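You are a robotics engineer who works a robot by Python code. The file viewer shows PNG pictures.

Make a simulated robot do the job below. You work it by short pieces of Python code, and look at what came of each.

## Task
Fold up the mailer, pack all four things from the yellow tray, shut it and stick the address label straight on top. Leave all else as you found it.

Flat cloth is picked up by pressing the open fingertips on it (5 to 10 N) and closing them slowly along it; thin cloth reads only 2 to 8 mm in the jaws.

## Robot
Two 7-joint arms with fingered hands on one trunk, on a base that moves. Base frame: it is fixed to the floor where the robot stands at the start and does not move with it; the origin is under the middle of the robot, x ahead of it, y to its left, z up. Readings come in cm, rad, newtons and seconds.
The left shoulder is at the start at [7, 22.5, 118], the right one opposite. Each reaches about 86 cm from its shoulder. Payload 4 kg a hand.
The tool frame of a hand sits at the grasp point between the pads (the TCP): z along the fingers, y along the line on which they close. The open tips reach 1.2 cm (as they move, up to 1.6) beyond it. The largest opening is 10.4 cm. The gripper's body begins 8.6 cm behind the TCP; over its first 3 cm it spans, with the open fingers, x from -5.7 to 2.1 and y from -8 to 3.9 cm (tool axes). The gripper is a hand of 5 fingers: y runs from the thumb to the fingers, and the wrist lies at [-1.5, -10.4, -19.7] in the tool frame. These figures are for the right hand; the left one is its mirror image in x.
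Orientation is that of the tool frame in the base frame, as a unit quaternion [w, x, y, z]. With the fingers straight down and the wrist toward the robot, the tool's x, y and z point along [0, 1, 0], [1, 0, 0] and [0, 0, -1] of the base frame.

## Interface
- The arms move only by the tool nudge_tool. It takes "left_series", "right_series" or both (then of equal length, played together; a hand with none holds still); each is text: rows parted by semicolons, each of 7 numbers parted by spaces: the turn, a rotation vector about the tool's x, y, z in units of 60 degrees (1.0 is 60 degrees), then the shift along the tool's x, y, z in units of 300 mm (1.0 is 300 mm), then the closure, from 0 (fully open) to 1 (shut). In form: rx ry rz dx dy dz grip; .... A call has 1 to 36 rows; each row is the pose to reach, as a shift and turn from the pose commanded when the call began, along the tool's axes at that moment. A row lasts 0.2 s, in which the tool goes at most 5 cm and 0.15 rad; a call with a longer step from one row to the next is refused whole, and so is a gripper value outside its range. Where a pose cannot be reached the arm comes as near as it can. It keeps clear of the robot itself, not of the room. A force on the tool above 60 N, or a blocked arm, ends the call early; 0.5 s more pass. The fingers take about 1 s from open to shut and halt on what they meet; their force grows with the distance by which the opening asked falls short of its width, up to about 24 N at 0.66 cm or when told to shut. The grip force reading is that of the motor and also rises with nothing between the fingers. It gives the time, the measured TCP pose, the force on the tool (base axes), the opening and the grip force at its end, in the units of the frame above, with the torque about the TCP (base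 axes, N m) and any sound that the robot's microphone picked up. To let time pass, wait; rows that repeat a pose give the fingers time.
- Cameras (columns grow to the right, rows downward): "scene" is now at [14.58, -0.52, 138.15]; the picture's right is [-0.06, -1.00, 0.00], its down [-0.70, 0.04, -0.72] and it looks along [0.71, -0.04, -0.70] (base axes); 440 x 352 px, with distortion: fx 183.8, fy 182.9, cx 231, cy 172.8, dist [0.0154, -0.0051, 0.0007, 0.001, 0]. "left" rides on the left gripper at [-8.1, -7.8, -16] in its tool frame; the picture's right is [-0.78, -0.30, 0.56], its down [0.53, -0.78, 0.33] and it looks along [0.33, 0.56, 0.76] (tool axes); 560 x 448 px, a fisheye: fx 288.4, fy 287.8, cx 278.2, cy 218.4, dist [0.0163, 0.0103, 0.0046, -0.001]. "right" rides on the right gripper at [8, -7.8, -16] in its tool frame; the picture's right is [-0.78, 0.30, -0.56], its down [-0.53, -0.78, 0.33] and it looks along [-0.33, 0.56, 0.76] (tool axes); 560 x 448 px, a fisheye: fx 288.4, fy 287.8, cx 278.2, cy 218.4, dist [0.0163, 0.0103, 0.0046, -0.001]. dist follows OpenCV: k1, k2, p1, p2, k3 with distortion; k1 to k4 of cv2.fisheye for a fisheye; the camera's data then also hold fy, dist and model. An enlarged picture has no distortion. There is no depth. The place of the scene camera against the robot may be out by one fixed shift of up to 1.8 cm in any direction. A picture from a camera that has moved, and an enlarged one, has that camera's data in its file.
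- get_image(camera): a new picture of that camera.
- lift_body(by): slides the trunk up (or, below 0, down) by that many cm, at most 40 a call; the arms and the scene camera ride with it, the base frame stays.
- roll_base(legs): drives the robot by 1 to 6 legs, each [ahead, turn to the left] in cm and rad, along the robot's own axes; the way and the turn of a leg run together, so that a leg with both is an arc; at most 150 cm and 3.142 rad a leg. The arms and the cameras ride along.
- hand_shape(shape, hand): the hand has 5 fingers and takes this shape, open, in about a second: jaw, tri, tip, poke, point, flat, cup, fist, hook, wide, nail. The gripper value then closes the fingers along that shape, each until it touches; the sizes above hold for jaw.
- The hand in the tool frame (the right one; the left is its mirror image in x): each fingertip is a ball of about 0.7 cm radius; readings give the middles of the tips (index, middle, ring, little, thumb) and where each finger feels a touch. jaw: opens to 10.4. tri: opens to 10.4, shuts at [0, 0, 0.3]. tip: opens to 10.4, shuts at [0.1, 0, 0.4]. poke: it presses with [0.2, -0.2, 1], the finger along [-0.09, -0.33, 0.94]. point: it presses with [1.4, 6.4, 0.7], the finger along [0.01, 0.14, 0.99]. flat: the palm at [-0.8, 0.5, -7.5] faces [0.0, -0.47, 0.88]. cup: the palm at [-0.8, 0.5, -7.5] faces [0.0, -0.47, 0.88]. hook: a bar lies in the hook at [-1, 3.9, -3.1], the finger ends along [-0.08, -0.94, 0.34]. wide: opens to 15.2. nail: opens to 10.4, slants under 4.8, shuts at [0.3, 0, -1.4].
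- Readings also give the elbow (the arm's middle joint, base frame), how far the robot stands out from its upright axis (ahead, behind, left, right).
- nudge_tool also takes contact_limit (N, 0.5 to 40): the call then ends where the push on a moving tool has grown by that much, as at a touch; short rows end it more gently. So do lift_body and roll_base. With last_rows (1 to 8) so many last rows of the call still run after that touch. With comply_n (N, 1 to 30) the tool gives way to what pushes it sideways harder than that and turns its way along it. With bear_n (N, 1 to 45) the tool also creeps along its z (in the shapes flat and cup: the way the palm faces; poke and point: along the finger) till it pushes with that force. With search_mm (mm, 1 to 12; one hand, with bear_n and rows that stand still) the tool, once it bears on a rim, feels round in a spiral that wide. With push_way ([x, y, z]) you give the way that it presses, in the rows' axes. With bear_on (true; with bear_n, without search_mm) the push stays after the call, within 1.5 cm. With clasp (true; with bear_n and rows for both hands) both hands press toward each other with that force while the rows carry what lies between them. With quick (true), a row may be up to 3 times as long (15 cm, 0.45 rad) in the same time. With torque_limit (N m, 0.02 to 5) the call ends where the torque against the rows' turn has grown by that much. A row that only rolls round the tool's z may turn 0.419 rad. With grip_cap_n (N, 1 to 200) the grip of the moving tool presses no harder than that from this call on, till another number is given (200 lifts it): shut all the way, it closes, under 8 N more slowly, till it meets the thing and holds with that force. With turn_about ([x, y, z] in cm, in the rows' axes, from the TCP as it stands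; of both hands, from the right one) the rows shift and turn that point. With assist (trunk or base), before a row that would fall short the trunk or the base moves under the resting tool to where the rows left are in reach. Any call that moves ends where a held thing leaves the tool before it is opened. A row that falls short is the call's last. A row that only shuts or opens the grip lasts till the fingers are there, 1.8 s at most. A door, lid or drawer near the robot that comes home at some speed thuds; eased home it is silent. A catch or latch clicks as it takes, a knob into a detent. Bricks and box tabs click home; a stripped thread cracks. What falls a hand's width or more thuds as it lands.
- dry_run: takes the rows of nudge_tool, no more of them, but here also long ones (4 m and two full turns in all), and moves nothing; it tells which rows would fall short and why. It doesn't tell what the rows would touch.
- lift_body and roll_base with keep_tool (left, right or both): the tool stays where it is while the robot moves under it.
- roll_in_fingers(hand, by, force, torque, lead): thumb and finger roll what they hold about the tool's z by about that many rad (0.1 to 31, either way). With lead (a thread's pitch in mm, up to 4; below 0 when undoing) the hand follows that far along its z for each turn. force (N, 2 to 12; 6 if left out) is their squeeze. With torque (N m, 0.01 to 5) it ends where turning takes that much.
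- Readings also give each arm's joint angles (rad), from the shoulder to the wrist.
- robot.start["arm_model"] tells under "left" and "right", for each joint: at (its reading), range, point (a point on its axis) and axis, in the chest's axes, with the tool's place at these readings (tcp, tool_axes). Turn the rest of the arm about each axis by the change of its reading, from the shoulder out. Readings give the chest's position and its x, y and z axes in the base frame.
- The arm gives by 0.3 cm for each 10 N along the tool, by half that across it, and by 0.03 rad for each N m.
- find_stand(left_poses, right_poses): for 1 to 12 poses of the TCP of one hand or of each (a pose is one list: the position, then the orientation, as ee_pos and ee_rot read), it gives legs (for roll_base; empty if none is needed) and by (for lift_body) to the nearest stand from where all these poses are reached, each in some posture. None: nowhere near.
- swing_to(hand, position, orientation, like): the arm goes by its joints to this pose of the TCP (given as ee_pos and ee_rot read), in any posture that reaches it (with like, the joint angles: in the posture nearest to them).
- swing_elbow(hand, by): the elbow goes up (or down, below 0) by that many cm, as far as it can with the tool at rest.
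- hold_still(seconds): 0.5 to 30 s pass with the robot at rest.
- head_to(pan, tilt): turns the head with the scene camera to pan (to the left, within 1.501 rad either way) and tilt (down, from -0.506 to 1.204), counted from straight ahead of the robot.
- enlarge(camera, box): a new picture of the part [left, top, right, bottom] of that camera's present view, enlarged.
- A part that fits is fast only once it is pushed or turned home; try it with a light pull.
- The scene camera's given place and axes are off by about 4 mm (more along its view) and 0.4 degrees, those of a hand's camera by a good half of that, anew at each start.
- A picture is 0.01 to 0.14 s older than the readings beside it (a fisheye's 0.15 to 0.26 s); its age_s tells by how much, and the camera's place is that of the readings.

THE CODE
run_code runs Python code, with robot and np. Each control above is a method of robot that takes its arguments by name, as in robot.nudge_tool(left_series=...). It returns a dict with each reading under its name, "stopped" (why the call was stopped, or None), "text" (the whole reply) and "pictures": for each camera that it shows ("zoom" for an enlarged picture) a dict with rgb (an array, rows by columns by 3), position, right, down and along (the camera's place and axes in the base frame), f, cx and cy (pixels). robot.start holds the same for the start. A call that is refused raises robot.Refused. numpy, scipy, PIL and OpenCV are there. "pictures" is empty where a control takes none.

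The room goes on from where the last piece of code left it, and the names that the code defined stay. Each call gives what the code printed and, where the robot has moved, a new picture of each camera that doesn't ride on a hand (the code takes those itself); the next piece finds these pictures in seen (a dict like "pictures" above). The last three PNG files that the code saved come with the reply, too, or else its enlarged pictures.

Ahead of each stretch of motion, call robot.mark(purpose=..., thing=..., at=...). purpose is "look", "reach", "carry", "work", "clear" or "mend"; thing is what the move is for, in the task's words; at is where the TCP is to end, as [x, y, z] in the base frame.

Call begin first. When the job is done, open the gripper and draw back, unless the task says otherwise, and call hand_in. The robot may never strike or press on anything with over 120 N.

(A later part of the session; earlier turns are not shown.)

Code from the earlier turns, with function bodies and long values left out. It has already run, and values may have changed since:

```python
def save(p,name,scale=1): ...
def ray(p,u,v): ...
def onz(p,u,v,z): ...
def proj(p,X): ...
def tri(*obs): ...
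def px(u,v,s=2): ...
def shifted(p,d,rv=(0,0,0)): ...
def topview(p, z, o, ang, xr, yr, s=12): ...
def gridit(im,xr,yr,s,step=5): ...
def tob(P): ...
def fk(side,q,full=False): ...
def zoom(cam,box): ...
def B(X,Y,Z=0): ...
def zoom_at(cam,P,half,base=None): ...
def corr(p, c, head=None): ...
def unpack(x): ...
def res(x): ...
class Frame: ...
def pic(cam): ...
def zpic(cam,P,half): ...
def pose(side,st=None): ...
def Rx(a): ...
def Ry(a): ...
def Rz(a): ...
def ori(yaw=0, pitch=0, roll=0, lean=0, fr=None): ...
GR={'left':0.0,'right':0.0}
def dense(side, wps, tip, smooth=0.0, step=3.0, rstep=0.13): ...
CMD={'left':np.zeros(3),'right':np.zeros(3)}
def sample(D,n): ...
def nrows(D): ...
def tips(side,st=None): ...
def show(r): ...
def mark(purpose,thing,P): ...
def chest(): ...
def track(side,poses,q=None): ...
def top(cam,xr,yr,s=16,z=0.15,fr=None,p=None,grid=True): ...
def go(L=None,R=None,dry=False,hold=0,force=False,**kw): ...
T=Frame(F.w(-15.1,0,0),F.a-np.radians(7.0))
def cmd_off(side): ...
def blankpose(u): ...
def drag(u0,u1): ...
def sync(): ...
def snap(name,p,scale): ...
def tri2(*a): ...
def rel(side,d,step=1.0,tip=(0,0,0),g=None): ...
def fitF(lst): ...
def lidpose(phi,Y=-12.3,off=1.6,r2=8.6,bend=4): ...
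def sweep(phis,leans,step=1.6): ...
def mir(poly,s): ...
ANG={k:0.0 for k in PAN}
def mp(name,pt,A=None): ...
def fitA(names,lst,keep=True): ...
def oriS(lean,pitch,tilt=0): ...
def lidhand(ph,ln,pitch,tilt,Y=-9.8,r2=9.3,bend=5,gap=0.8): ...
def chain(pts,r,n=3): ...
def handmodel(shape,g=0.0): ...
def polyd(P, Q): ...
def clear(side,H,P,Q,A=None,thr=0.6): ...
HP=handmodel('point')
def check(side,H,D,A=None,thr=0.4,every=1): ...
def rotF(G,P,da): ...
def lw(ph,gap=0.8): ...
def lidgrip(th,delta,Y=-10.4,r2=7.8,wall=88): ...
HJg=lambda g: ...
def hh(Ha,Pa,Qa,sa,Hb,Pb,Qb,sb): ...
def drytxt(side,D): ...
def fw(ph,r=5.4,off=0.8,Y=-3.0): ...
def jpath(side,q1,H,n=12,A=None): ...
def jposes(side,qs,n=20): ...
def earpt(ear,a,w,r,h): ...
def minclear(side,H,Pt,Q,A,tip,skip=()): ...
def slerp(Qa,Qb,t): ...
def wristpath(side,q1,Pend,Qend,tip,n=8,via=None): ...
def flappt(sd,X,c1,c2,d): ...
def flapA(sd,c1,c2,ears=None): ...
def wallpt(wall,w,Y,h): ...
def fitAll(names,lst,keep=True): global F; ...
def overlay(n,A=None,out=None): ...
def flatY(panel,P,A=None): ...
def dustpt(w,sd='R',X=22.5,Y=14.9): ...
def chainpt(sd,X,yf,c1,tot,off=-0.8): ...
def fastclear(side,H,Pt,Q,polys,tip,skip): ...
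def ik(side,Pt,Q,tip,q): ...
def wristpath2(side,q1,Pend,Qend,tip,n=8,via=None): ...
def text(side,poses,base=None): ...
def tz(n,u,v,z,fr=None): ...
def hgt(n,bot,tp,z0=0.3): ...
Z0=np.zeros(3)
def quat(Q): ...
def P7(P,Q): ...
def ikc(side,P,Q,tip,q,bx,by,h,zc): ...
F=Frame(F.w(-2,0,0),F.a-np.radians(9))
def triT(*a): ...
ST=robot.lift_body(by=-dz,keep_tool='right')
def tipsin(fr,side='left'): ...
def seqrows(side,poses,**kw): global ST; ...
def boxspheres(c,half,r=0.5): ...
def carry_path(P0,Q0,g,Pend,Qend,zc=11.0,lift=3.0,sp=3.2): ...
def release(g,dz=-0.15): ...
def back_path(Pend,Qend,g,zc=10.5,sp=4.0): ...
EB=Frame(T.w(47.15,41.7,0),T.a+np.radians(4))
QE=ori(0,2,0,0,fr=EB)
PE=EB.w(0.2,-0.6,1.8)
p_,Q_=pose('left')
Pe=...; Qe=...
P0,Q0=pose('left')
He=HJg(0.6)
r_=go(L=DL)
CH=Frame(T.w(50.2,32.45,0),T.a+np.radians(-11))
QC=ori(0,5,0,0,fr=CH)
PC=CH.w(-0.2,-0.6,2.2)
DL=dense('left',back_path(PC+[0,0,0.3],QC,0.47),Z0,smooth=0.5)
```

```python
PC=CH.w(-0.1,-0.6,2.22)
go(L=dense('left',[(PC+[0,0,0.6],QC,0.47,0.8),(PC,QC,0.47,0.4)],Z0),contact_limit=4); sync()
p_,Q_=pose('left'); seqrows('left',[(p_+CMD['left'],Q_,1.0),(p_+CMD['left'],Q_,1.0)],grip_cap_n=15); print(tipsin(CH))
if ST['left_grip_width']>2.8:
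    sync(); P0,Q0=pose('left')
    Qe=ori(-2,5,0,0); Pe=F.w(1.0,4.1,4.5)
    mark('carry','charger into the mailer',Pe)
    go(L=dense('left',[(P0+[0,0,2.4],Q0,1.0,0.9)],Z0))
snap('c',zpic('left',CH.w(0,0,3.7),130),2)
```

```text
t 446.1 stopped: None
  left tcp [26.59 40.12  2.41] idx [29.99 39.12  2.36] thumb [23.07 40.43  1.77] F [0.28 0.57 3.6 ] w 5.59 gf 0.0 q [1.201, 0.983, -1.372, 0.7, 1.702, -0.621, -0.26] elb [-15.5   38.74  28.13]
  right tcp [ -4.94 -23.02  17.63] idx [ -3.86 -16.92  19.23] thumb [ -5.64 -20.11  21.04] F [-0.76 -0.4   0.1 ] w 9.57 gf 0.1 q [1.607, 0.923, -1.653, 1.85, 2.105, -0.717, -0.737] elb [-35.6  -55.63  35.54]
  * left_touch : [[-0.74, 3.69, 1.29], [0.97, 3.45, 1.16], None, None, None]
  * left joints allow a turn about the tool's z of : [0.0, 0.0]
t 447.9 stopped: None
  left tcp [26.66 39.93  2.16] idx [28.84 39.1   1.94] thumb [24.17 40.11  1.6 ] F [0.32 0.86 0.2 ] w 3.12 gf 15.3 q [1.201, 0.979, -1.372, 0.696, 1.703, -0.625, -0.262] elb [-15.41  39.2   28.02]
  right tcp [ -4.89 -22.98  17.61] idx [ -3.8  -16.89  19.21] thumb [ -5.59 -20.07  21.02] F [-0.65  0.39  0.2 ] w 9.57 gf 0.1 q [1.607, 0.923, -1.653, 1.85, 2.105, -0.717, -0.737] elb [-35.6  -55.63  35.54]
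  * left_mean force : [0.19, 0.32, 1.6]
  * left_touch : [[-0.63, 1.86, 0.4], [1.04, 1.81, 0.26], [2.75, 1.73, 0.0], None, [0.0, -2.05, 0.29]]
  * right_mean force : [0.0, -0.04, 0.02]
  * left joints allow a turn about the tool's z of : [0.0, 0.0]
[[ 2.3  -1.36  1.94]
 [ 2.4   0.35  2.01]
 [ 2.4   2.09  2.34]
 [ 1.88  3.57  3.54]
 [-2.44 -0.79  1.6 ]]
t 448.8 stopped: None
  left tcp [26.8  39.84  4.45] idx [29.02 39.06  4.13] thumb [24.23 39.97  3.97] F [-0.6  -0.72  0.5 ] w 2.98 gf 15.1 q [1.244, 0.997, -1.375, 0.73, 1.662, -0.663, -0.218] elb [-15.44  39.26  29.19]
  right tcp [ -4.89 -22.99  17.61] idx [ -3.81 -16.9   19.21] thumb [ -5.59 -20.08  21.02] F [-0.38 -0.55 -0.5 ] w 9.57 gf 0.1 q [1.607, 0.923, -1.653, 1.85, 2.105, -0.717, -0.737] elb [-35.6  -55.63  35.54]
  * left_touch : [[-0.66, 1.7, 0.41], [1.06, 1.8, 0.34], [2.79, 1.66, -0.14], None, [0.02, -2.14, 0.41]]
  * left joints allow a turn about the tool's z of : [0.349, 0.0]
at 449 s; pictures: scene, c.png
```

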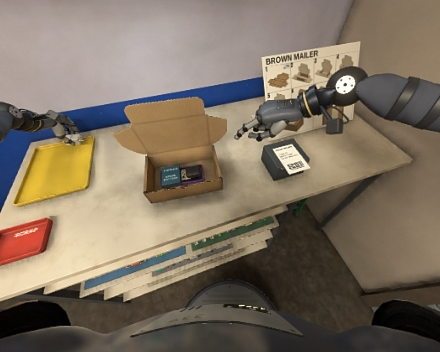

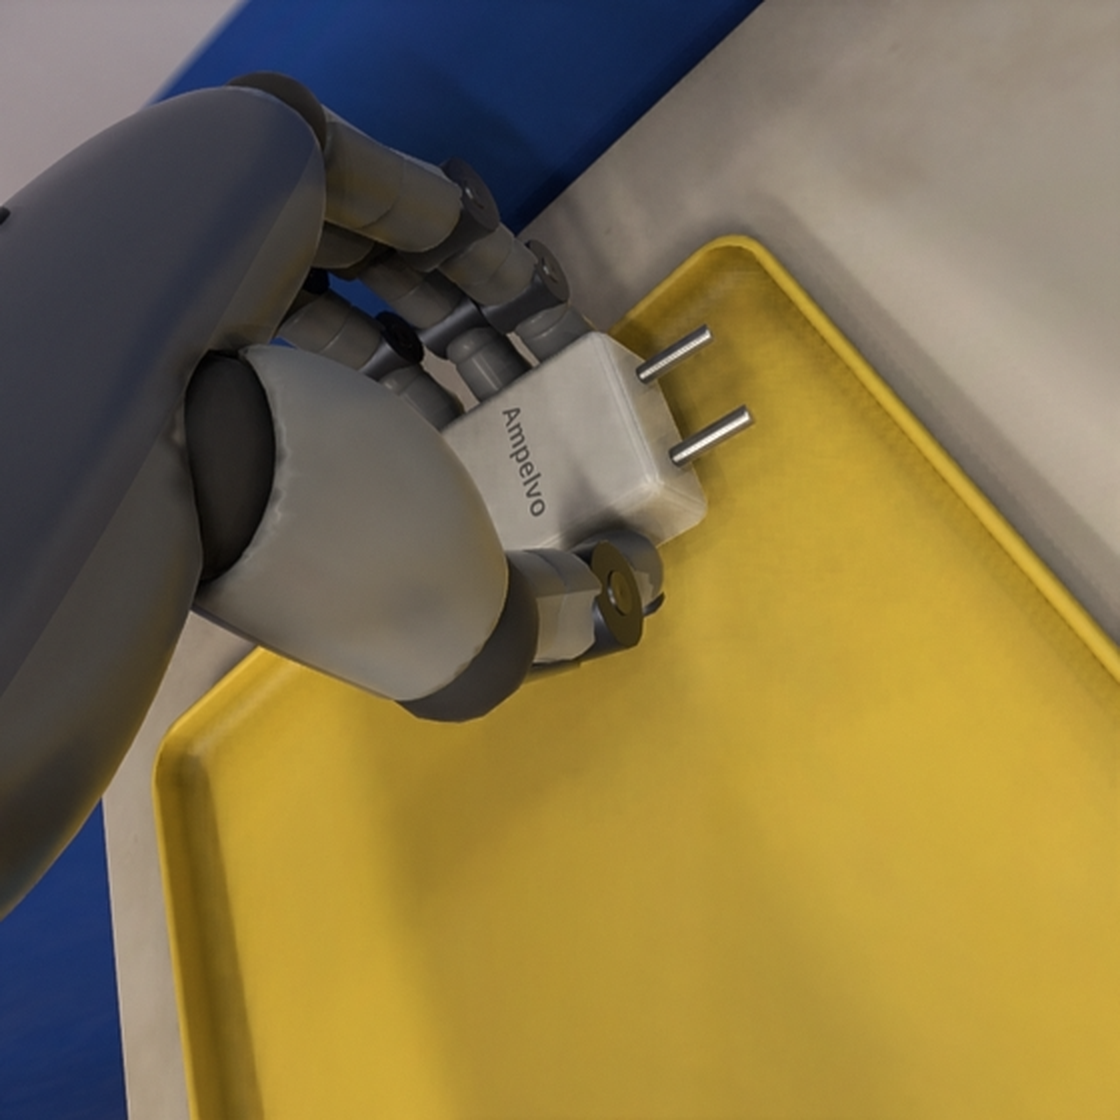

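```python
sync(); P0,Q0=pose('left')
Hc=HJg(0.65); Hc['item']=boxspheres((-0.2,0,0.7),(3.2,1.8,1.15))
DL=dense('left',carry_path(P0,Q0,1.0,Pe,Qe,zc=11.5,lift=1.5,sp=4.0),Z0,smooth=0.5)
check('left',Hc,DL,None,0.9)
r_=go(L=DL)
if not r_['stopped']:
    sync(); go(L=rel('left',(0,0,-1.5),0.3),contact_limit=3.5)
snap('a',zpic('scene',F.w(0,0,4),60),2.5); snap('c',pic('left'),2); print(tipsin(F))
```

```text
t 452.8 stopped: None
  left tcp [1.2  4.04 5.05] idx [3.45 3.34 4.81] thumb [-1.37  4.16  4.47] F [-0.65  0.39 -1.2 ] w 3.06 gf 15.2 q [1.286, 0.894, -1.623, 2.183, 0.529, -1.452, 1.609] elb [-13.25  36.35  28.19]
  right tcp [ -4.9  -22.99  17.62] idx [ -3.82 -16.9   19.22] thumb [ -5.6  -20.08  21.03] F [ 0.11  0.09 -0.8 ] w 9.57 gf 0.0 q [1.616, 0.923, -1.649, 1.85, 2.108, -0.724, -0.731] elb [-35.64 -55.18  35.46]
  * left_touch : [[-0.52, 1.71, 0.4], [1.14, 1.7, 0.26], [2.71, 1.6, -0.05], None, [0.04, -2.13, 0.38]]
  * left joints allow a turn about the tool's z of : [4.189, -1.571]
t 454.3 stopped: stopped in row 5 (left hand): the force on the tool changed by as much as was asked; the commanded pose now lies on the row's line, as far along as the tool got
  left tcp [1.18 3.87 4.57] idx [3.43 3.18 4.33] thumb [-1.3   3.96  4.01] F [-0.67  0.29 -0.3 ] w 3.06 gf 15.1 q [1.272, 0.89, -1.623, 2.175, 0.515, -1.445, 1.611] elb [-13.36  36.84  27.86]
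  right tcp [ -4.91 -23.    17.6 ] idx [ -3.83 -16.9   19.2 ] thumb [ -5.61 -20.09  21.01] F [-0.12 -0.89  0.1 ] w 9.57 gf 0.1 q [1.614, 0.923, -1.649, 1.85, 2.108, -0.724, -0.731] elb [-35.96 -55.49  35.27]
  * left_touch : [[-0.59, 1.79, 0.32], [1.07, 1.76, 0.28], [2.66, 1.79, -0.01], None, [-0.04, -1.94, 0.33]]
  * left joints allow a turn about the tool's z of : [4.189, -1.571]
  * stopped in row 5 (left hand) : the force on the tool changed by as much as was asked; the commanded pose now lies on the row's line, as far along as the tool got
[[ 3.43  3.18  4.33]
 [ 3.46  4.85  4.34]
 [ 3.49  6.5   4.81]
 [ 2.88  8.06  5.96]
 [-1.3   3.96  4.01]]
at 454 s; pictures: scene, a.png, c.png
```

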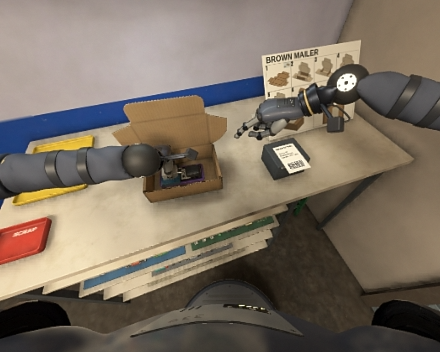

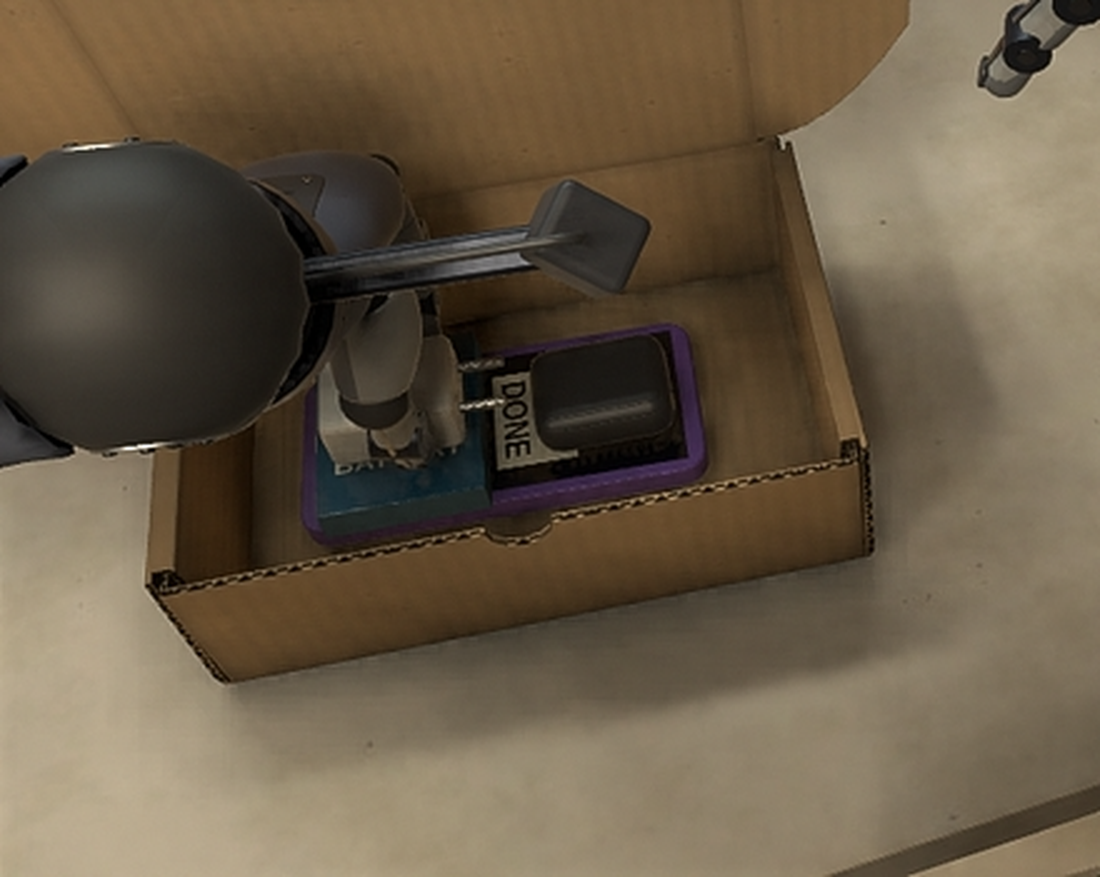

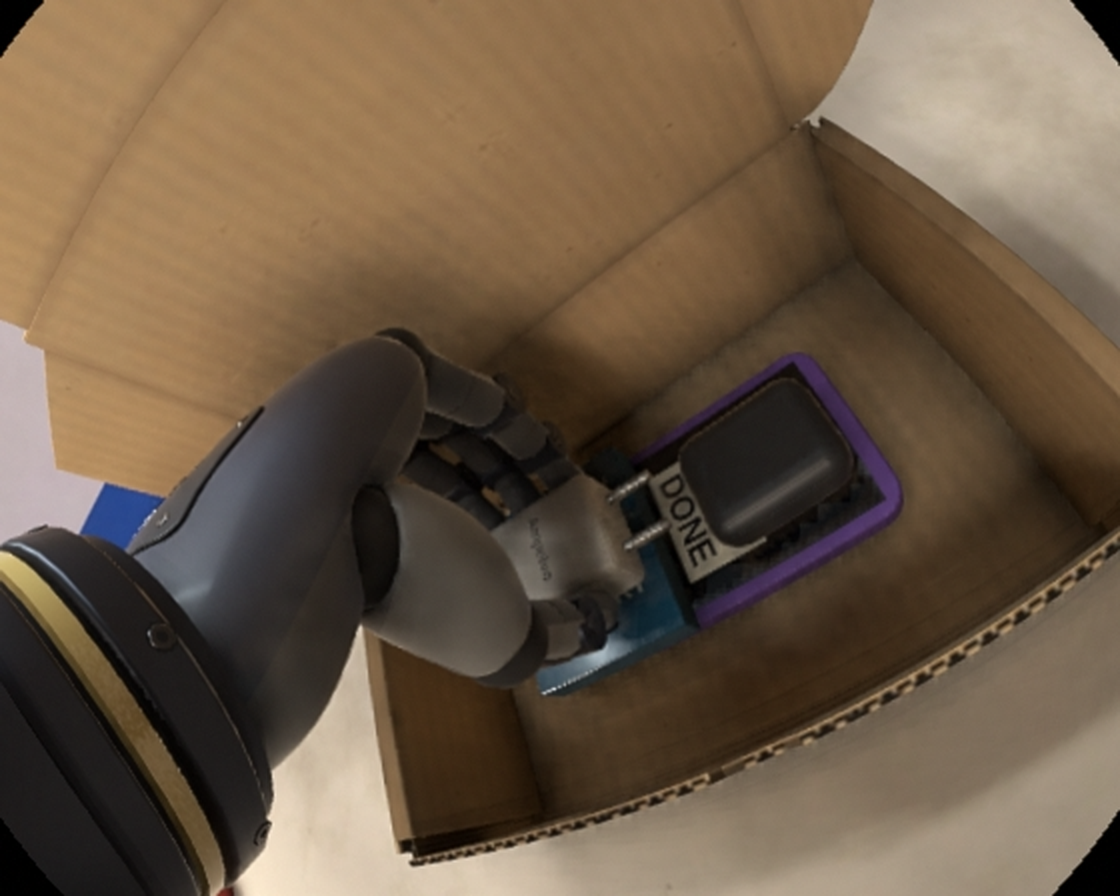

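```python
def lidA(th,tk=None,dl=None,dr=None,back=None):
    A=dict(ANG)
    if back is not None: A['back']=back
    A['lid']=90+th-A['back']
    if tk is not None: A['tuck']=tk
    if dl is not None: A['dustL']=dl
    if dr is not None: A['dustR']=dr
    return A
def lidpt(A,s_,Y,side=1): return mp('lid',(14.25+s_,Y,0.85*side),A)     # side +1 inner face, -1 outer face
def tuckpt(A,u,Y): return mp('tuck',(28.7+u,Y,-0.85),A)
def dpt(A,sd,s_,u): return mp('dust'+sd,(14.25+s_,(1 if sd=='L' else -1)*(10.45+u),-0.85),A)
ANG['back']=87; ANG['lid']=12
A0=lidA(9)
KL=[('stop',lidpt(A0,12.8,9.8),(105,-90,0,0)),('wall',(-2,10.4,7.6),(90,-82,0,3)),('d0',dpt(A0,'L',6.3,4.8),(88,-82,0,0)),('d75',dpt(lidA(9,dl=75),'L',6.3,4.8),(88,-82,0,0)),('d100',dpt(lidA(9,dl=100),'L',9.5,4),(90,-76,0,0)),('d100b',dpt(lidA(60,dl=100),'L',9.5,4),(90,-76,0,0)),('top',lidpt(lidA(58),10,4,-1),(90,-55,0,0)),('shut',lidpt(lidA(90),10,4,-1),(90,-55,0,0))]
KR=[('t0',tuckpt(A0,4.6,8.3),(-90,-80,0,0)),('t100',tuckpt(lidA(9,tk=100),4.6,8.3),(-90,-80,0,0)),('d0',dpt(A0,'R',6.3,4.8),(-88,-82,0,0)),('d75',dpt(lidA(9,dr=75),'R',6.3,4.8),(-88,-82,0,0)),('wall',(-2,-10.4,7.6),(-90,-82,0,3)),('d100',dpt(lidA(9,dr=100),'R',9.5,4),(-90,-76,0,0)),('d100b',dpt(lidA(60,dr=100),'R',9.5,4),(-90,-76,0,0)),('tuck',tuckpt(lidA(62,tk=103),4,-1),(-80,-70,0,0))]
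TL=np.array([-1.41,6.3,0.0]); TR=np.array([1.44,6.28,0.0])
for st_ in((-32.35,-2.62,-19.4,119.2),(-32.35,-2.62,-19.4,129),(-32.35,-2.62,-5,129)):
    print(st_)
    for side,K,tip in(('left',KL,TL),('right',KR,TR)):
        for nm,p_,o_ in K:
            print('  ',side,nm,np.round(p_,1),*ikc(side,F.w(*p_),ori(*o_),tip,[0.9,0.8,-1.2,1.7,1.6,-0.9,2.1],*st_))
```

```text
(-32.35, -2.62, -19.4, 119.2)
   left stop [ 5.   9.8 19.4] [ 1.06  1.44 -0.96  1.98  2.1  -0.92  2.44] 0.0 [-2. 45. 32.]
   left wall [-2.  10.4  7.6] [ 0.91  1.49 -1.12  2.07  2.06 -0.86  2.08] 0.0 [-4. 46. 32.]
   left d0 [ 7.7 15.2 13.2] [ 1.04  1.28 -0.95  1.59  2.13 -1.33  1.98] 0.0 [ 2. 42. 30.]
   left d75 [ 2.5 12.5 12.4] [ 0.99  1.39 -1.    1.84  2.15 -1.17  2.07] 0.0 [-1. 44. 31.]
   left d100 [ 2.3 10.6 15.6] [ 1.12  1.32 -0.98  1.91  2.   -1.27  2.34] 0.0 [ 1. 43. 31.]
   left d100b [-2.4 10.6  8.1] [ 0.96  1.44 -1.09  2.08  1.95 -1.01  2.28] 0.0 [-2. 45. 31.]
   left top [-0.2  4.  12.9] [ 1.33  0.97 -1.16  2.01  1.64 -1.52  2.83] 0.0 [ 9. 34. 30.]
   left shut [-2.1  4.   7.7] [ 1.21  1.   -1.18  2.09  1.53 -1.43  2.86] 0.0 [ 8. 35. 28.]
   right t0 [ 5.7  8.3 25.8] [ 1.57 -0.09 -1.15  1.05  1.82 -1.35  2.47] 0.0 [ -1. -33.  35.]
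   right t100 [ 1.   8.3 20.4] [ 1.45  0.03 -1.21  1.37  1.74 -1.23  2.62] 0.0 [ -2. -36.  31.]
   right d0 [  7.7 -15.2  13.2] [ 1.31  0.37 -1.11  1.12  1.91 -1.46  1.99] 0.0 [ -8. -46.  27.]
   right d75 [  2.5 -12.5  12.4] [ 1.25  0.47 -1.14  1.43  1.89 -1.35  2.16] 0.0 [-10. -48.  25.]
   right wall [ -2.  -10.4   7.6] [ 1.12  0.57 -1.19  1.7   1.76 -1.15  2.26] 0.0 [-14. -50.  22.]
   right d100 [  2.3 -10.6  15.6] [ 1.36  0.42 -1.18  1.48  1.83 -1.37  2.34] 0.0 [ -9. -47.  28.]
   right d100b [ -2.4 -10.6   8.1] [ 1.2   0.53 -1.23  1.69  1.73 -1.24  2.37] 0.0 [-12. -50.  24.]
   right tuck [-6.8 -1.  10. ] [ 1.31  0.29 -1.31  1.72  1.67 -1.31  2.52] 0.0 [ -6. -44.  26.]
(-32.35, -2.62, -19.4, 129)
   left stop [ 5.   9.8 19.4] [ 0.88  1.42 -1.06  1.95  2.1  -0.72  2.24] 0.0 [-2. 45. 40.]
   left wall [-2.  10.4  7.6] [ 0.71  1.38 -1.18  1.95  2.02 -0.7   1.91] 0.0 [-2. 45. 38.]
   left d0 [ 7.7 15.2 13.2] [ 0.86  1.23 -1.    1.53  2.12 -1.17  1.81] 0.0 [ 1. 42. 37.]
   left d75 [ 2.5 12.5 12.4] [ 0.82  1.33 -1.07  1.77  2.11 -1.    1.89] 0.0 [-1. 44. 38.]
   left d100 [ 2.3 10.6 15.6] [ 0.95  1.31 -1.08  1.89  1.93 -1.06  2.2 ] 0.0 [ 1. 43. 39.]
   left d100b [-2.4 10.6  8.1] [ 0.79  1.36 -1.19  1.98  1.86 -0.82  2.14] 0.0 [-1. 44. 38.]
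   left top [-0.2  4.  12.9] [ 1.13  0.97 -1.22  2.    1.45 -1.35  2.78] 0.0 [ 8. 35. 36.]
   left shut [-2.1  4.   7.7] [ 1.    0.98 -1.25  2.03  1.33 -1.26  2.79] 0.0 [ 7. 35. 34.]
   right t0 [ 5.7  8.3 25.8] [ 1.39 -0.05 -1.22  1.13  1.73 -1.23  2.42] 0.0 [ -1. -34.  39.]
   right t100 [ 1.   8.3 20.4] [ 1.27  0.05 -1.28  1.39  1.63 -1.14  2.54] 0.0 [ -3. -36.  35.]
   right d0 [  7.7 -15.2  13.2] [ 1.16  0.34 -1.14  1.05  1.85 -1.36  1.84] 0.0 [ -9. -45.  32.]
   right d75 [  2.5 -12.5  12.4] [ 1.09  0.46 -1.18  1.36  1.82 -1.25  2.01] 0.0 [-12. -47.  31.]
   right wall [ -2.  -10.4   7.6] [ 0.97  0.54 -1.24  1.58  1.69 -1.05  2.09] 0.0 [-15. -49.  28.]
   right d100 [  2.3 -10.6  15.6] [ 1.2   0.43 -1.23  1.46  1.74 -1.26  2.23] 0.0 [-10. -47.  33.]
   right d100b [ -2.4 -10.6   8.1] [ 1.04  0.51 -1.29  1.6   1.64 -1.13  2.23] 0.0 [-14. -48.  30.]
   right tuck [-6.8 -1.  10. ] [ 1.13  0.3  -1.38  1.66  1.53 -1.21  2.41] 0.0 [ -8. -43.  31.]
(-32.35, -2.62, -5, 129)
   left stop [ 5.   9.8 19.4] [ 0.99  0.95 -1.03  1.76  1.87 -0.94  2.35] 0.0 [-4. 43. 34.]
   left wall [-2.  10.4  7.6] [ 0.83  0.97 -1.14  1.77  1.81 -0.96  2.02] 0.0 [-6. 44. 31.]
   left d0 [ 7.7 15.2 13.2] [ 1.05  0.79 -1.05  1.3   1.94 -1.33  1.84] 0.0 [ 0. 40. 33.]
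   left d75 [ 2.5 12.5 12.4] [ 0.97  0.9  -1.08  1.57  1.92 -1.2   1.97] 0.0 [-3. 42. 32.]
   left d100 [ 2.3 10.6 15.6] [ 1.09  0.87 -1.13  1.68  1.81 -1.22  2.22] 0.0 [-1. 41. 34.]
   left d100b [-2.4 10.6  8.1] [ 0.92  0.95 -1.19  1.8   1.72 -1.05  2.18] 0.0 [-4. 43. 32.]
   left top [-0.2  4.  12.9] [ 1.24  0.6  -1.33  1.77  1.45 -1.39  2.68] 0.0 [ 5. 34. 35.]
   left shut [-2.1  4.   7.7] [ 1.13  0.61 -1.36  1.8   1.35 -1.32  2.69] 0.0 [ 4. 34. 32.]
   right t0 [ 5.7  8.3 25.8] [ 1.35  0.33 -1.19  1.46  1.69 -1.18  2.61] 0.0 [  3. -37.  38.]
   right t100 [ 1.   8.3 20.4] [ 1.23  0.4  -1.23  1.67  1.56 -1.1   2.72] 0.0 [  1. -39.  34.]
   right d0 [  7.7 -15.2  13.2] [ 1.04  0.77 -1.08  1.38  1.91 -1.26  1.95] 0.0 [ -7. -49.  32.]
   right d75 [  2.5 -12.5  12.4] [ 0.98  0.85 -1.11  1.63  1.86 -1.13  2.09] 0.0 [-10. -51.  32.]
   right wall [ -2.  -10.4   7.6] [ 0.85  0.91 -1.18  1.82  1.71 -0.91  2.17] 0.0 [-13. -52.  30.]
   right d100 [  2.3 -10.6  15.6] [ 1.11  0.82 -1.16  1.72  1.74 -1.18  2.34] 0.0 [ -8. -50.  34.]
   right d100b [ -2.4 -10.6   8.1] [ 0.94  0.88 -1.22  1.83  1.63 -1.01  2.33] 0.0 [-11. -51.  31.]
   right tuck [-6.8 -1.  10. ] [ 1.06  0.63 -1.31  1.9   1.47 -1.16  2.55] 0.0 [ -5. -46.  31.]
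at 454 s; pictures: none, as the robot has not moved
```

```python
def cl(side,p_,o_,A,thr=1.3):
    Q_=ori(*o_); tip=TL if side=='left' else TR
    return clear(side,HP,F.w(*p_)-Q_@tip,Q_,A,thr)
def hhp(pl,ol,pr,or_): 
    Ql,Qr=ori(*ol),ori(*or_); return hh(HP,F.w(*pl)-Ql@TL,Ql,'left',HP,F.w(*pr)-Qr@TR,Qr,'right')
for o_ in((105,-90,0,0),(105,-85,0,8),(100,-88,0,8)):
  for Y in(9.8,10.3):
    pl=lidpt(A0,12.8,Y); print(o_,Y,[cl('left',pl,o_,lidA(9,tk=tk),0.9) for tk in(0,100)])
pl=lidpt(A0,12.8,10.2); ol=(103,-88,0,8)
for tk in(0,25,50,75,102):
    A=lidA(9,tk=tk); pr=tuckpt(A,4.7,8.0)
    for or_ in((-90,-80,0,0),(-85,-80,0,-10)):
        print(tk,pr.round(1),or_,cl('right',pr,or_,A),hhp(pl,ol,pr,or_))
for d in(0,25,50,75):
    A=lidA(9,tk=50,dr=d,dl=d); pr=dpt(A,'R',6.3,4.8); print('dust',d,pr.round(1),cl('right',pr,(-88,-84,0,0),A))
A=lidA(9,tk=50,dr=38,dl=0); print('wallR',cl('right',(-2.5,-10.4,7.6),(-90,-82,0,3),A))
for th,d in((9,38),(9,70),(9,100),(30,100),(50,100),(62,100)):
    A=lidA(th,tk=50,dr=d,dl=d); pr=dpt(A,'R',9.8,3.8); print('both',th,d,pr.round(1),cl('right',pr,(-90,-76,0,0),A))
```

```text
(105, -90, 0, 0) 9.8 [[('idx', 'lid', 0.0), ('idx', 'dustL', 0.1)], [('idx', 'lid', 0.0), ('idx', 'tuck', 0.5), ('idx', 'dustL', 0.1)]]
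(105, -90, 0, 0) 10.3 [[('idx', 'lid', 0.0), ('idx', 'dustL', 0.0)], [('idx', 'lid', 0.0), ('idx', 'tuck', 0.7), ('idx', 'dustL', 0.0)]]
(105, -85, 0, 8) 9.8 [[('idx', 'lid', 0.0), ('idx', 'dustL', 0.1), ('thumb', 'tuck', 0.7)], [('idx', 'lid', 0.0), ('idx', 'tuck', 0.5), ('idx', 'dustL', 0.1)]]
(105, -85, 0, 8) 10.3 [[('idx', 'lid', 0.0), ('idx', 'dustL', 0.0)], [('idx', 'lid', 0.0), ('idx', 'tuck', 0.7), ('idx', 'dustL', 0.0)]]
(100, -88, 0, 8) 9.8 [[('idx', 'lid', 0.0), ('idx', 'dustL', 0.0), ('thumb', 'tuck', 0.9)], [('idx', 'lid', 0.0), ('idx', 'tuck', 0.5), ('idx', 'dustL', 0.0)]]
(100, -88, 0, 8) 10.3 [[('idx', 'lid', 0.0), ('idx', 'dustL', 0.0)], [('idx', 'lid', 0.0), ('idx', 'tuck', 0.7), ('idx', 'dustL', 0.0)]]
0 [ 5.7  8.  25.9] (-90, -80, 0, 0) [('idx', 'tuck', -0.0)] (2.9, 'thumb', 'idx')
0 [ 5.7  8.  25.9] (-85, -80, 0, -10) [('idx', 'tuck', 0.1)] (2.9, 'thumb', 'idx')
25 [ 3.7  8.  25.5] (-90, -80, 0, 0) [('idx', 'tuck', 0.0)] (2.6, 'thumb', 'idx')
25 [ 3.7  8.  25.5] (-85, -80, 0, -10) [('idx', 'tuck', 0.0)] (2.6, 'thumb', 'idx')
50 [ 2.   8.  24.3] (-90, -80, 0, 0) [('idx', 'tuck', 0.0)] (3.0, 'thumb', 'idx')
50 [ 2.   8.  24.3] (-85, -80, 0, -10) [('idx', 'tuck', 0.0)] (3.0, 'thumb', 'idx')
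75 [ 1.   8.  22.5] (-90, -80, 0, 0) [('idx', 'tuck', 0.0)] (3.3, 'mid', 'idx')
75 [ 1.   8.  22.5] (-85, -80, 0, -10) [('idx', 'tuck', 0.0)] (3.3, 'mid', 'idx')
102 [ 0.9  8.  20.3] (-90, -80, 0, 0) [('idx', 'tuck', 0.0)] (3.3, 'idx', 'idx')
102 [ 0.9  8.  20.3] (-85, -80, 0, -10) [('idx', 'tuck', 0.0)] (3.3, 'idx', 'idx')
dust 0 [  7.7 -15.2  13.2] [('idx', 'dustR', -0.0), ('mid', 'dustR', 1.1), ('thumb', 'dustR', 1.1)]
dust 25 [  5.6 -15.2  12.9] [('idx', 'dustR', 0.1)]
dust 50 [  3.8 -14.2  12.6] [('idx', 'dustR', 0.1)]
dust 75 [  2.5 -12.5  12.4] [('idx', 'dustR', 0.1)]
wallR [('idx', 'earFR', 0.5), ('idx', 'outR', 0.0), ('idx', 'stripR', -0.1), ('idx', 'inR', -0.0)]
both 9 38 [  4.7 -14.   16.3] [('idx', 'dustR', 0.1)]
both 9 70 [  3.1 -12.5  16. ] [('idx', 'dustR', 0.1)]
both 9 100 [  2.5 -10.6  15.9] [('idx', 'dustR', 0.1), ('thumb', 'tuck', 0.8), ('thumb', 'dustR', 1.3)]
both 30 100 [ -0.4 -10.6  13.4] [('idx', 'dustR', 0.1), ('thumb', 'lid', 0.2), ('thumb', 'tuck', 0.5), ('thumb', 'dustR', 0.2)]
both 50 100 [ -2.2 -10.6  10.2] [('idx', 'dustR', 0.1), ('thumb', 'lid', 0.0), ('thumb', 'tuck', 1.0), ('thumb', 'dustR', 0.0)]
both 62 100 [ -2.6 -10.6   8. ] [('idx', 'earFR', 0.9), ('idx', 'dustR', 0.1), ('idx', 'outR', 0.4), ('idx', 'stripR', 0.3), ('idx', 'inR', 0.3), ('mid', 'lid', 1.3), ('thumb', 'lid', 0.4), ('thumb', 'dustR', 0.4)]
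at 454 s; pictures: none, as the robot has not moved
```

```python
mark('clear','charger in the mailer',F.w(-4,12,14))
release(0.5,-0.05); sync()
p_,Q_=pose('left'); e=F.b(p_)
QLm=ori(25,-12,0,4); PLm=F.w(-6,13,15)
DL=dense('left',[(p_+[0,0,2.0],Q_,None,1.3),(F.w(e[0]-1.2,e[1]+0.6,10.5),ori(0,5,0,0),None,3.2),(PLm,QLm,0.3,3.8)],Z0,smooth=0.5)
check('left',HJg,DL,None,0.9)
QR1=ori(-88,-80,0,0); PR1=F.w(7.0,-2,31.0)
qR1=ik('right',PR1,QR1,TR,[1.5,0.2,-1.15,1.2,1.8,-1.35,2.4])[0]; print(qR1)
wr=wristpath2('right',qR1,PR1,QR1,TR,12,via=F.R@np.array([-3,-5,5.]))
for a in wr: print(F.b(a[0]).round(1),a[2].round(2),clear('right',HP,a[0]-a[1]@TR,a[1],None,2.5))
DR=dense('right',[(p_,q_) for p_,q_,_ in wr[:4]],TR,smooth=0.5,step=4.2,rstep=0.14)
go(L=DL,R=DR)
ST=robot.hand_shape(shape='point',hand='left'); GR['left']=0; sync(); show(ST)
snap('a',zpic('scene',F.w(1,0,8),75),2.5); overlay('a',out='o')
```

```text
t 455.6 stopped: None
  left tcp [1.06 3.94 4.44] idx [4.36 3.19 4.34] thumb [-2.32  4.04  3.85] F [0.04 0.3  0.3 ] w 5.03 gf 0.2 q [1.269, 0.89, -1.625, 2.176, 0.51, -1.445, 1.613] elb [-13.22  36.7   27.64]
  right tcp [ -4.9  -23.    17.61] idx [ -3.82 -16.91  19.21] thumb [ -5.6  -20.09  21.02] F [-0.07 -0.5  -0.2 ] w 9.57 gf 0.1 q [1.616, 0.923, -1.649, 1.85, 2.108, -0.724, -0.731] elb [-35.42 -55.36  35.33]
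  * left joints allow a turn about the tool's z of : [4.189, -1.571]
[ 1.65  0.08 -1.11  1.01  1.96 -1.51  2.32]
[ -3.7 -16.9  21.5] [ 1.63  0.92 -1.6   1.85  2.1  -0.79 -0.48] []
[ -3.5 -16.9  23.7] [ 1.65  0.92 -1.56  1.85  2.08 -0.86 -0.22] []
[ -3.2 -16.7  25.7] [ 1.67  0.91 -1.51  1.85  2.07 -0.92  0.03] []
[ -2.8 -16.2  27.5] [ 1.69  0.88 -1.47  1.84  2.06 -0.99  0.29] []
[ -2.2 -15.5  29. ] [ 1.7   0.84 -1.42  1.81  2.05 -1.05  0.54] []
[ -1.4 -14.4  30.1] [ 1.7   0.78 -1.38  1.78  2.04 -1.12  0.79] []
[ -0.4 -13.   30.9] [ 1.7   0.7  -1.33  1.72  2.02 -1.19  1.05] []
[  0.8 -11.3  31.4] [ 1.69  0.61 -1.29  1.64  2.01 -1.25  1.3 ] []
[ 2.2 -9.3 31.6] [ 1.67  0.5  -1.24  1.54  2.   -1.32  1.56] []
[ 3.7 -7.  31.5] [ 1.66  0.37 -1.2   1.41  1.99 -1.38  1.81] []
[ 5.3 -4.5 31.3] [ 1.65  0.23 -1.15  1.24  1.97 -1.45  2.06] []
[ 7. -2. 31.] [ 1.65  0.08 -1.11  1.01  1.96 -1.51  2.32] []
t 457.7 stopped: None
  left tcp [-6.02 13.05 14.76] idx [-1.99 14.27 13.72] thumb [-10.11  11.18  15.07] F [0.62 0.12 0.6 ] w 7.38 gf 0.0 q [1.424, 1.136, -1.356, 2.403, 1.101, -1.806, 1.857] elb [-17.8   42.32  32.6 ]
  right tcp [ -7.52 -20.57  26.62] idx [ -2.83 -16.28  27.39] thumb [ -4.79 -18.89  29.84] F [ 0.53 -0.58  0.4 ] w 9.57 gf 0.1 q [1.906, 0.876, -1.752, 1.838, 2.222, -0.864, 0.19] elb [-35.2  -54.5   41.69]
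  * left joints allow a turn about the tool's z of : [4.712, -1.222]
  * right joints allow a turn about the tool's z of : [2.967, -2.094]
t 459.3 stopped: None
  left tcp [-6.06 13.01 14.76] idx [ 0.44 14.49 13.99] thumb [-1.96 12.98 17.16] F [ 0.34 -0.45  0.2 ] w 0.03 gf 0.0 q [1.424, 1.134, -1.356, 2.405, 1.101, -1.808, 1.861] elb [-17.77  42.25  32.69]
  right tcp [ -7.53 -20.57  26.63] idx [ -2.85 -16.28  27.41] thumb [ -4.82 -18.89  29.86] F [0.13 0.18 0.1 ] w 9.57 gf 0.2 q [1.906, 0.876, -1.752, 1.838, 2.222, -0.864, 0.188] elb [-35.47 -54.44  42.03]
at 459 s; pictures: scene, a.png, o.png
```

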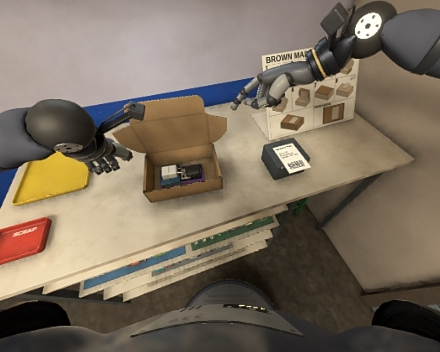

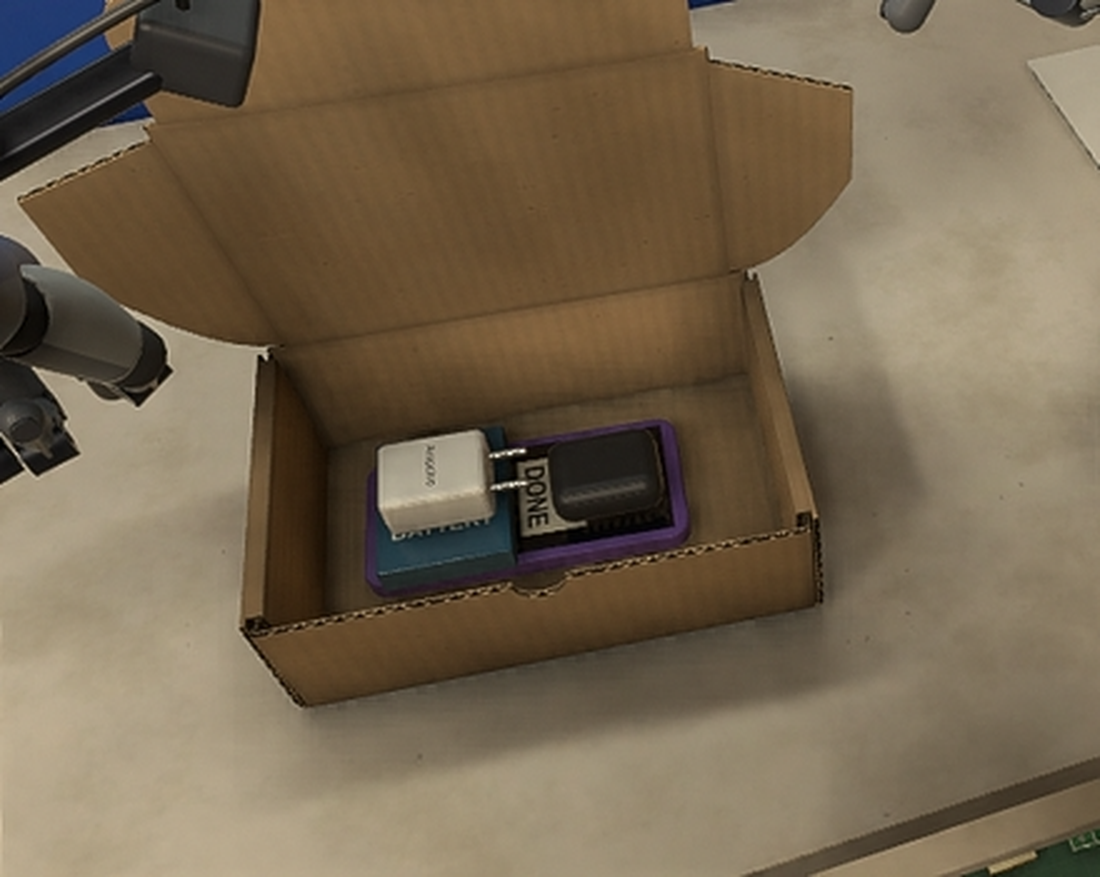

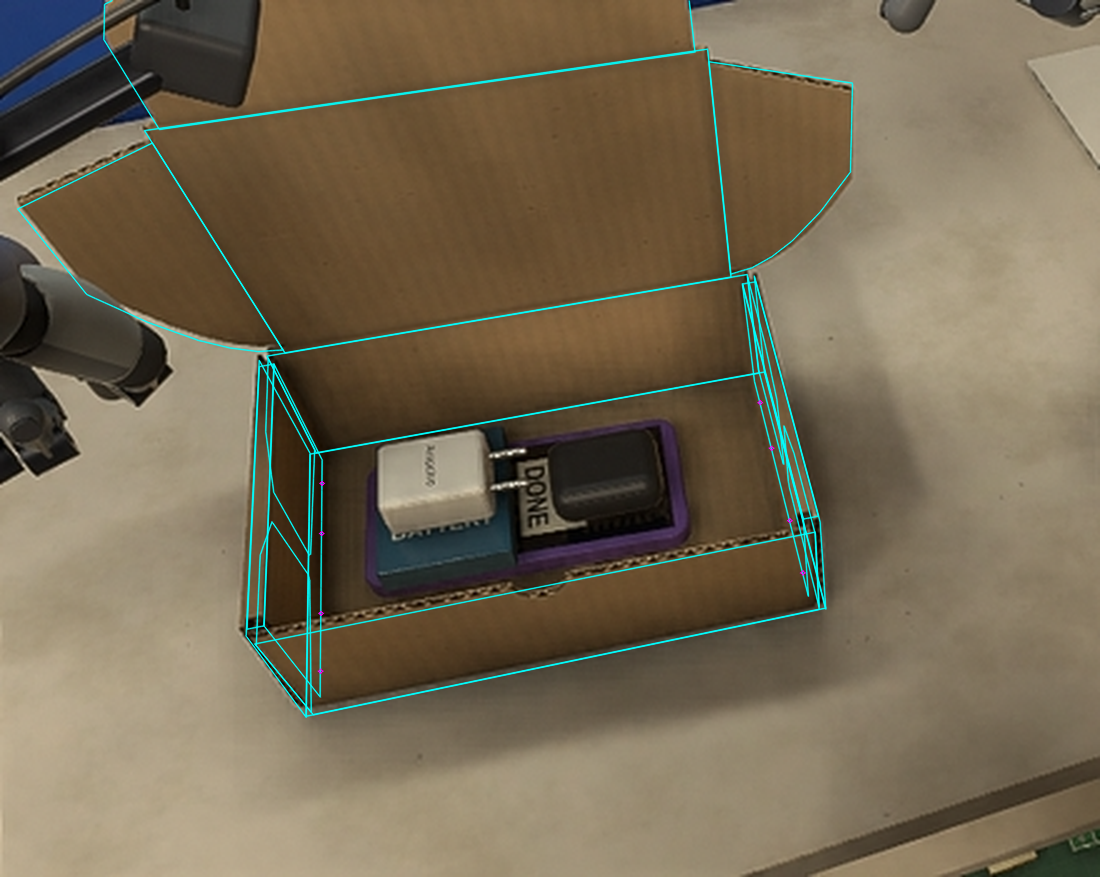

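```python
fitAll(['front','back','lid'],[('a',304,706,'floor',(-7.5,11.55)),('a',821,603,'floor',(-7.5,-11.55)),('a',255,635,'front',(-14.25,11.25)),('a',815,528,'front',(-14.25,-11.25)),('a',270,346,'back',(14.25,11.25)),('a',747,269,'back',(14.25,-11.25)),
 ('a',146,127,'lid',(28.75,10.45)),('a',707,48,'lid',(28.75,-10.45)),('a',18,201,'dustL',(25.8,16.3)),('a',852,88,'dustR',(25.8,-16.3)),('a',851,179,'dustR',(20.4,-16.3)),('a',539,576,'front',(-14.25,0))])
snap('b',pic('right'),2); overlay('b',out='ob'); snap('c',pic('left'),2); overlay('c',out='oc')
```

```text
shift [ 0.4   0.01 -0.7 ] T [20.02 -5.4   0.  ] -6.41 {'front': 86.1, 'back': 87.7, 'lid': 12.3} res [-1. -1.  1.  0. -3. -2. -4. -0. -1.  2.  1.  2.  0.  1.  2.  2.  2.  3.  2. -4.  0. -8.  0.  3.]
at 459 s; pictures: ob.png, c.png, oc.png
```

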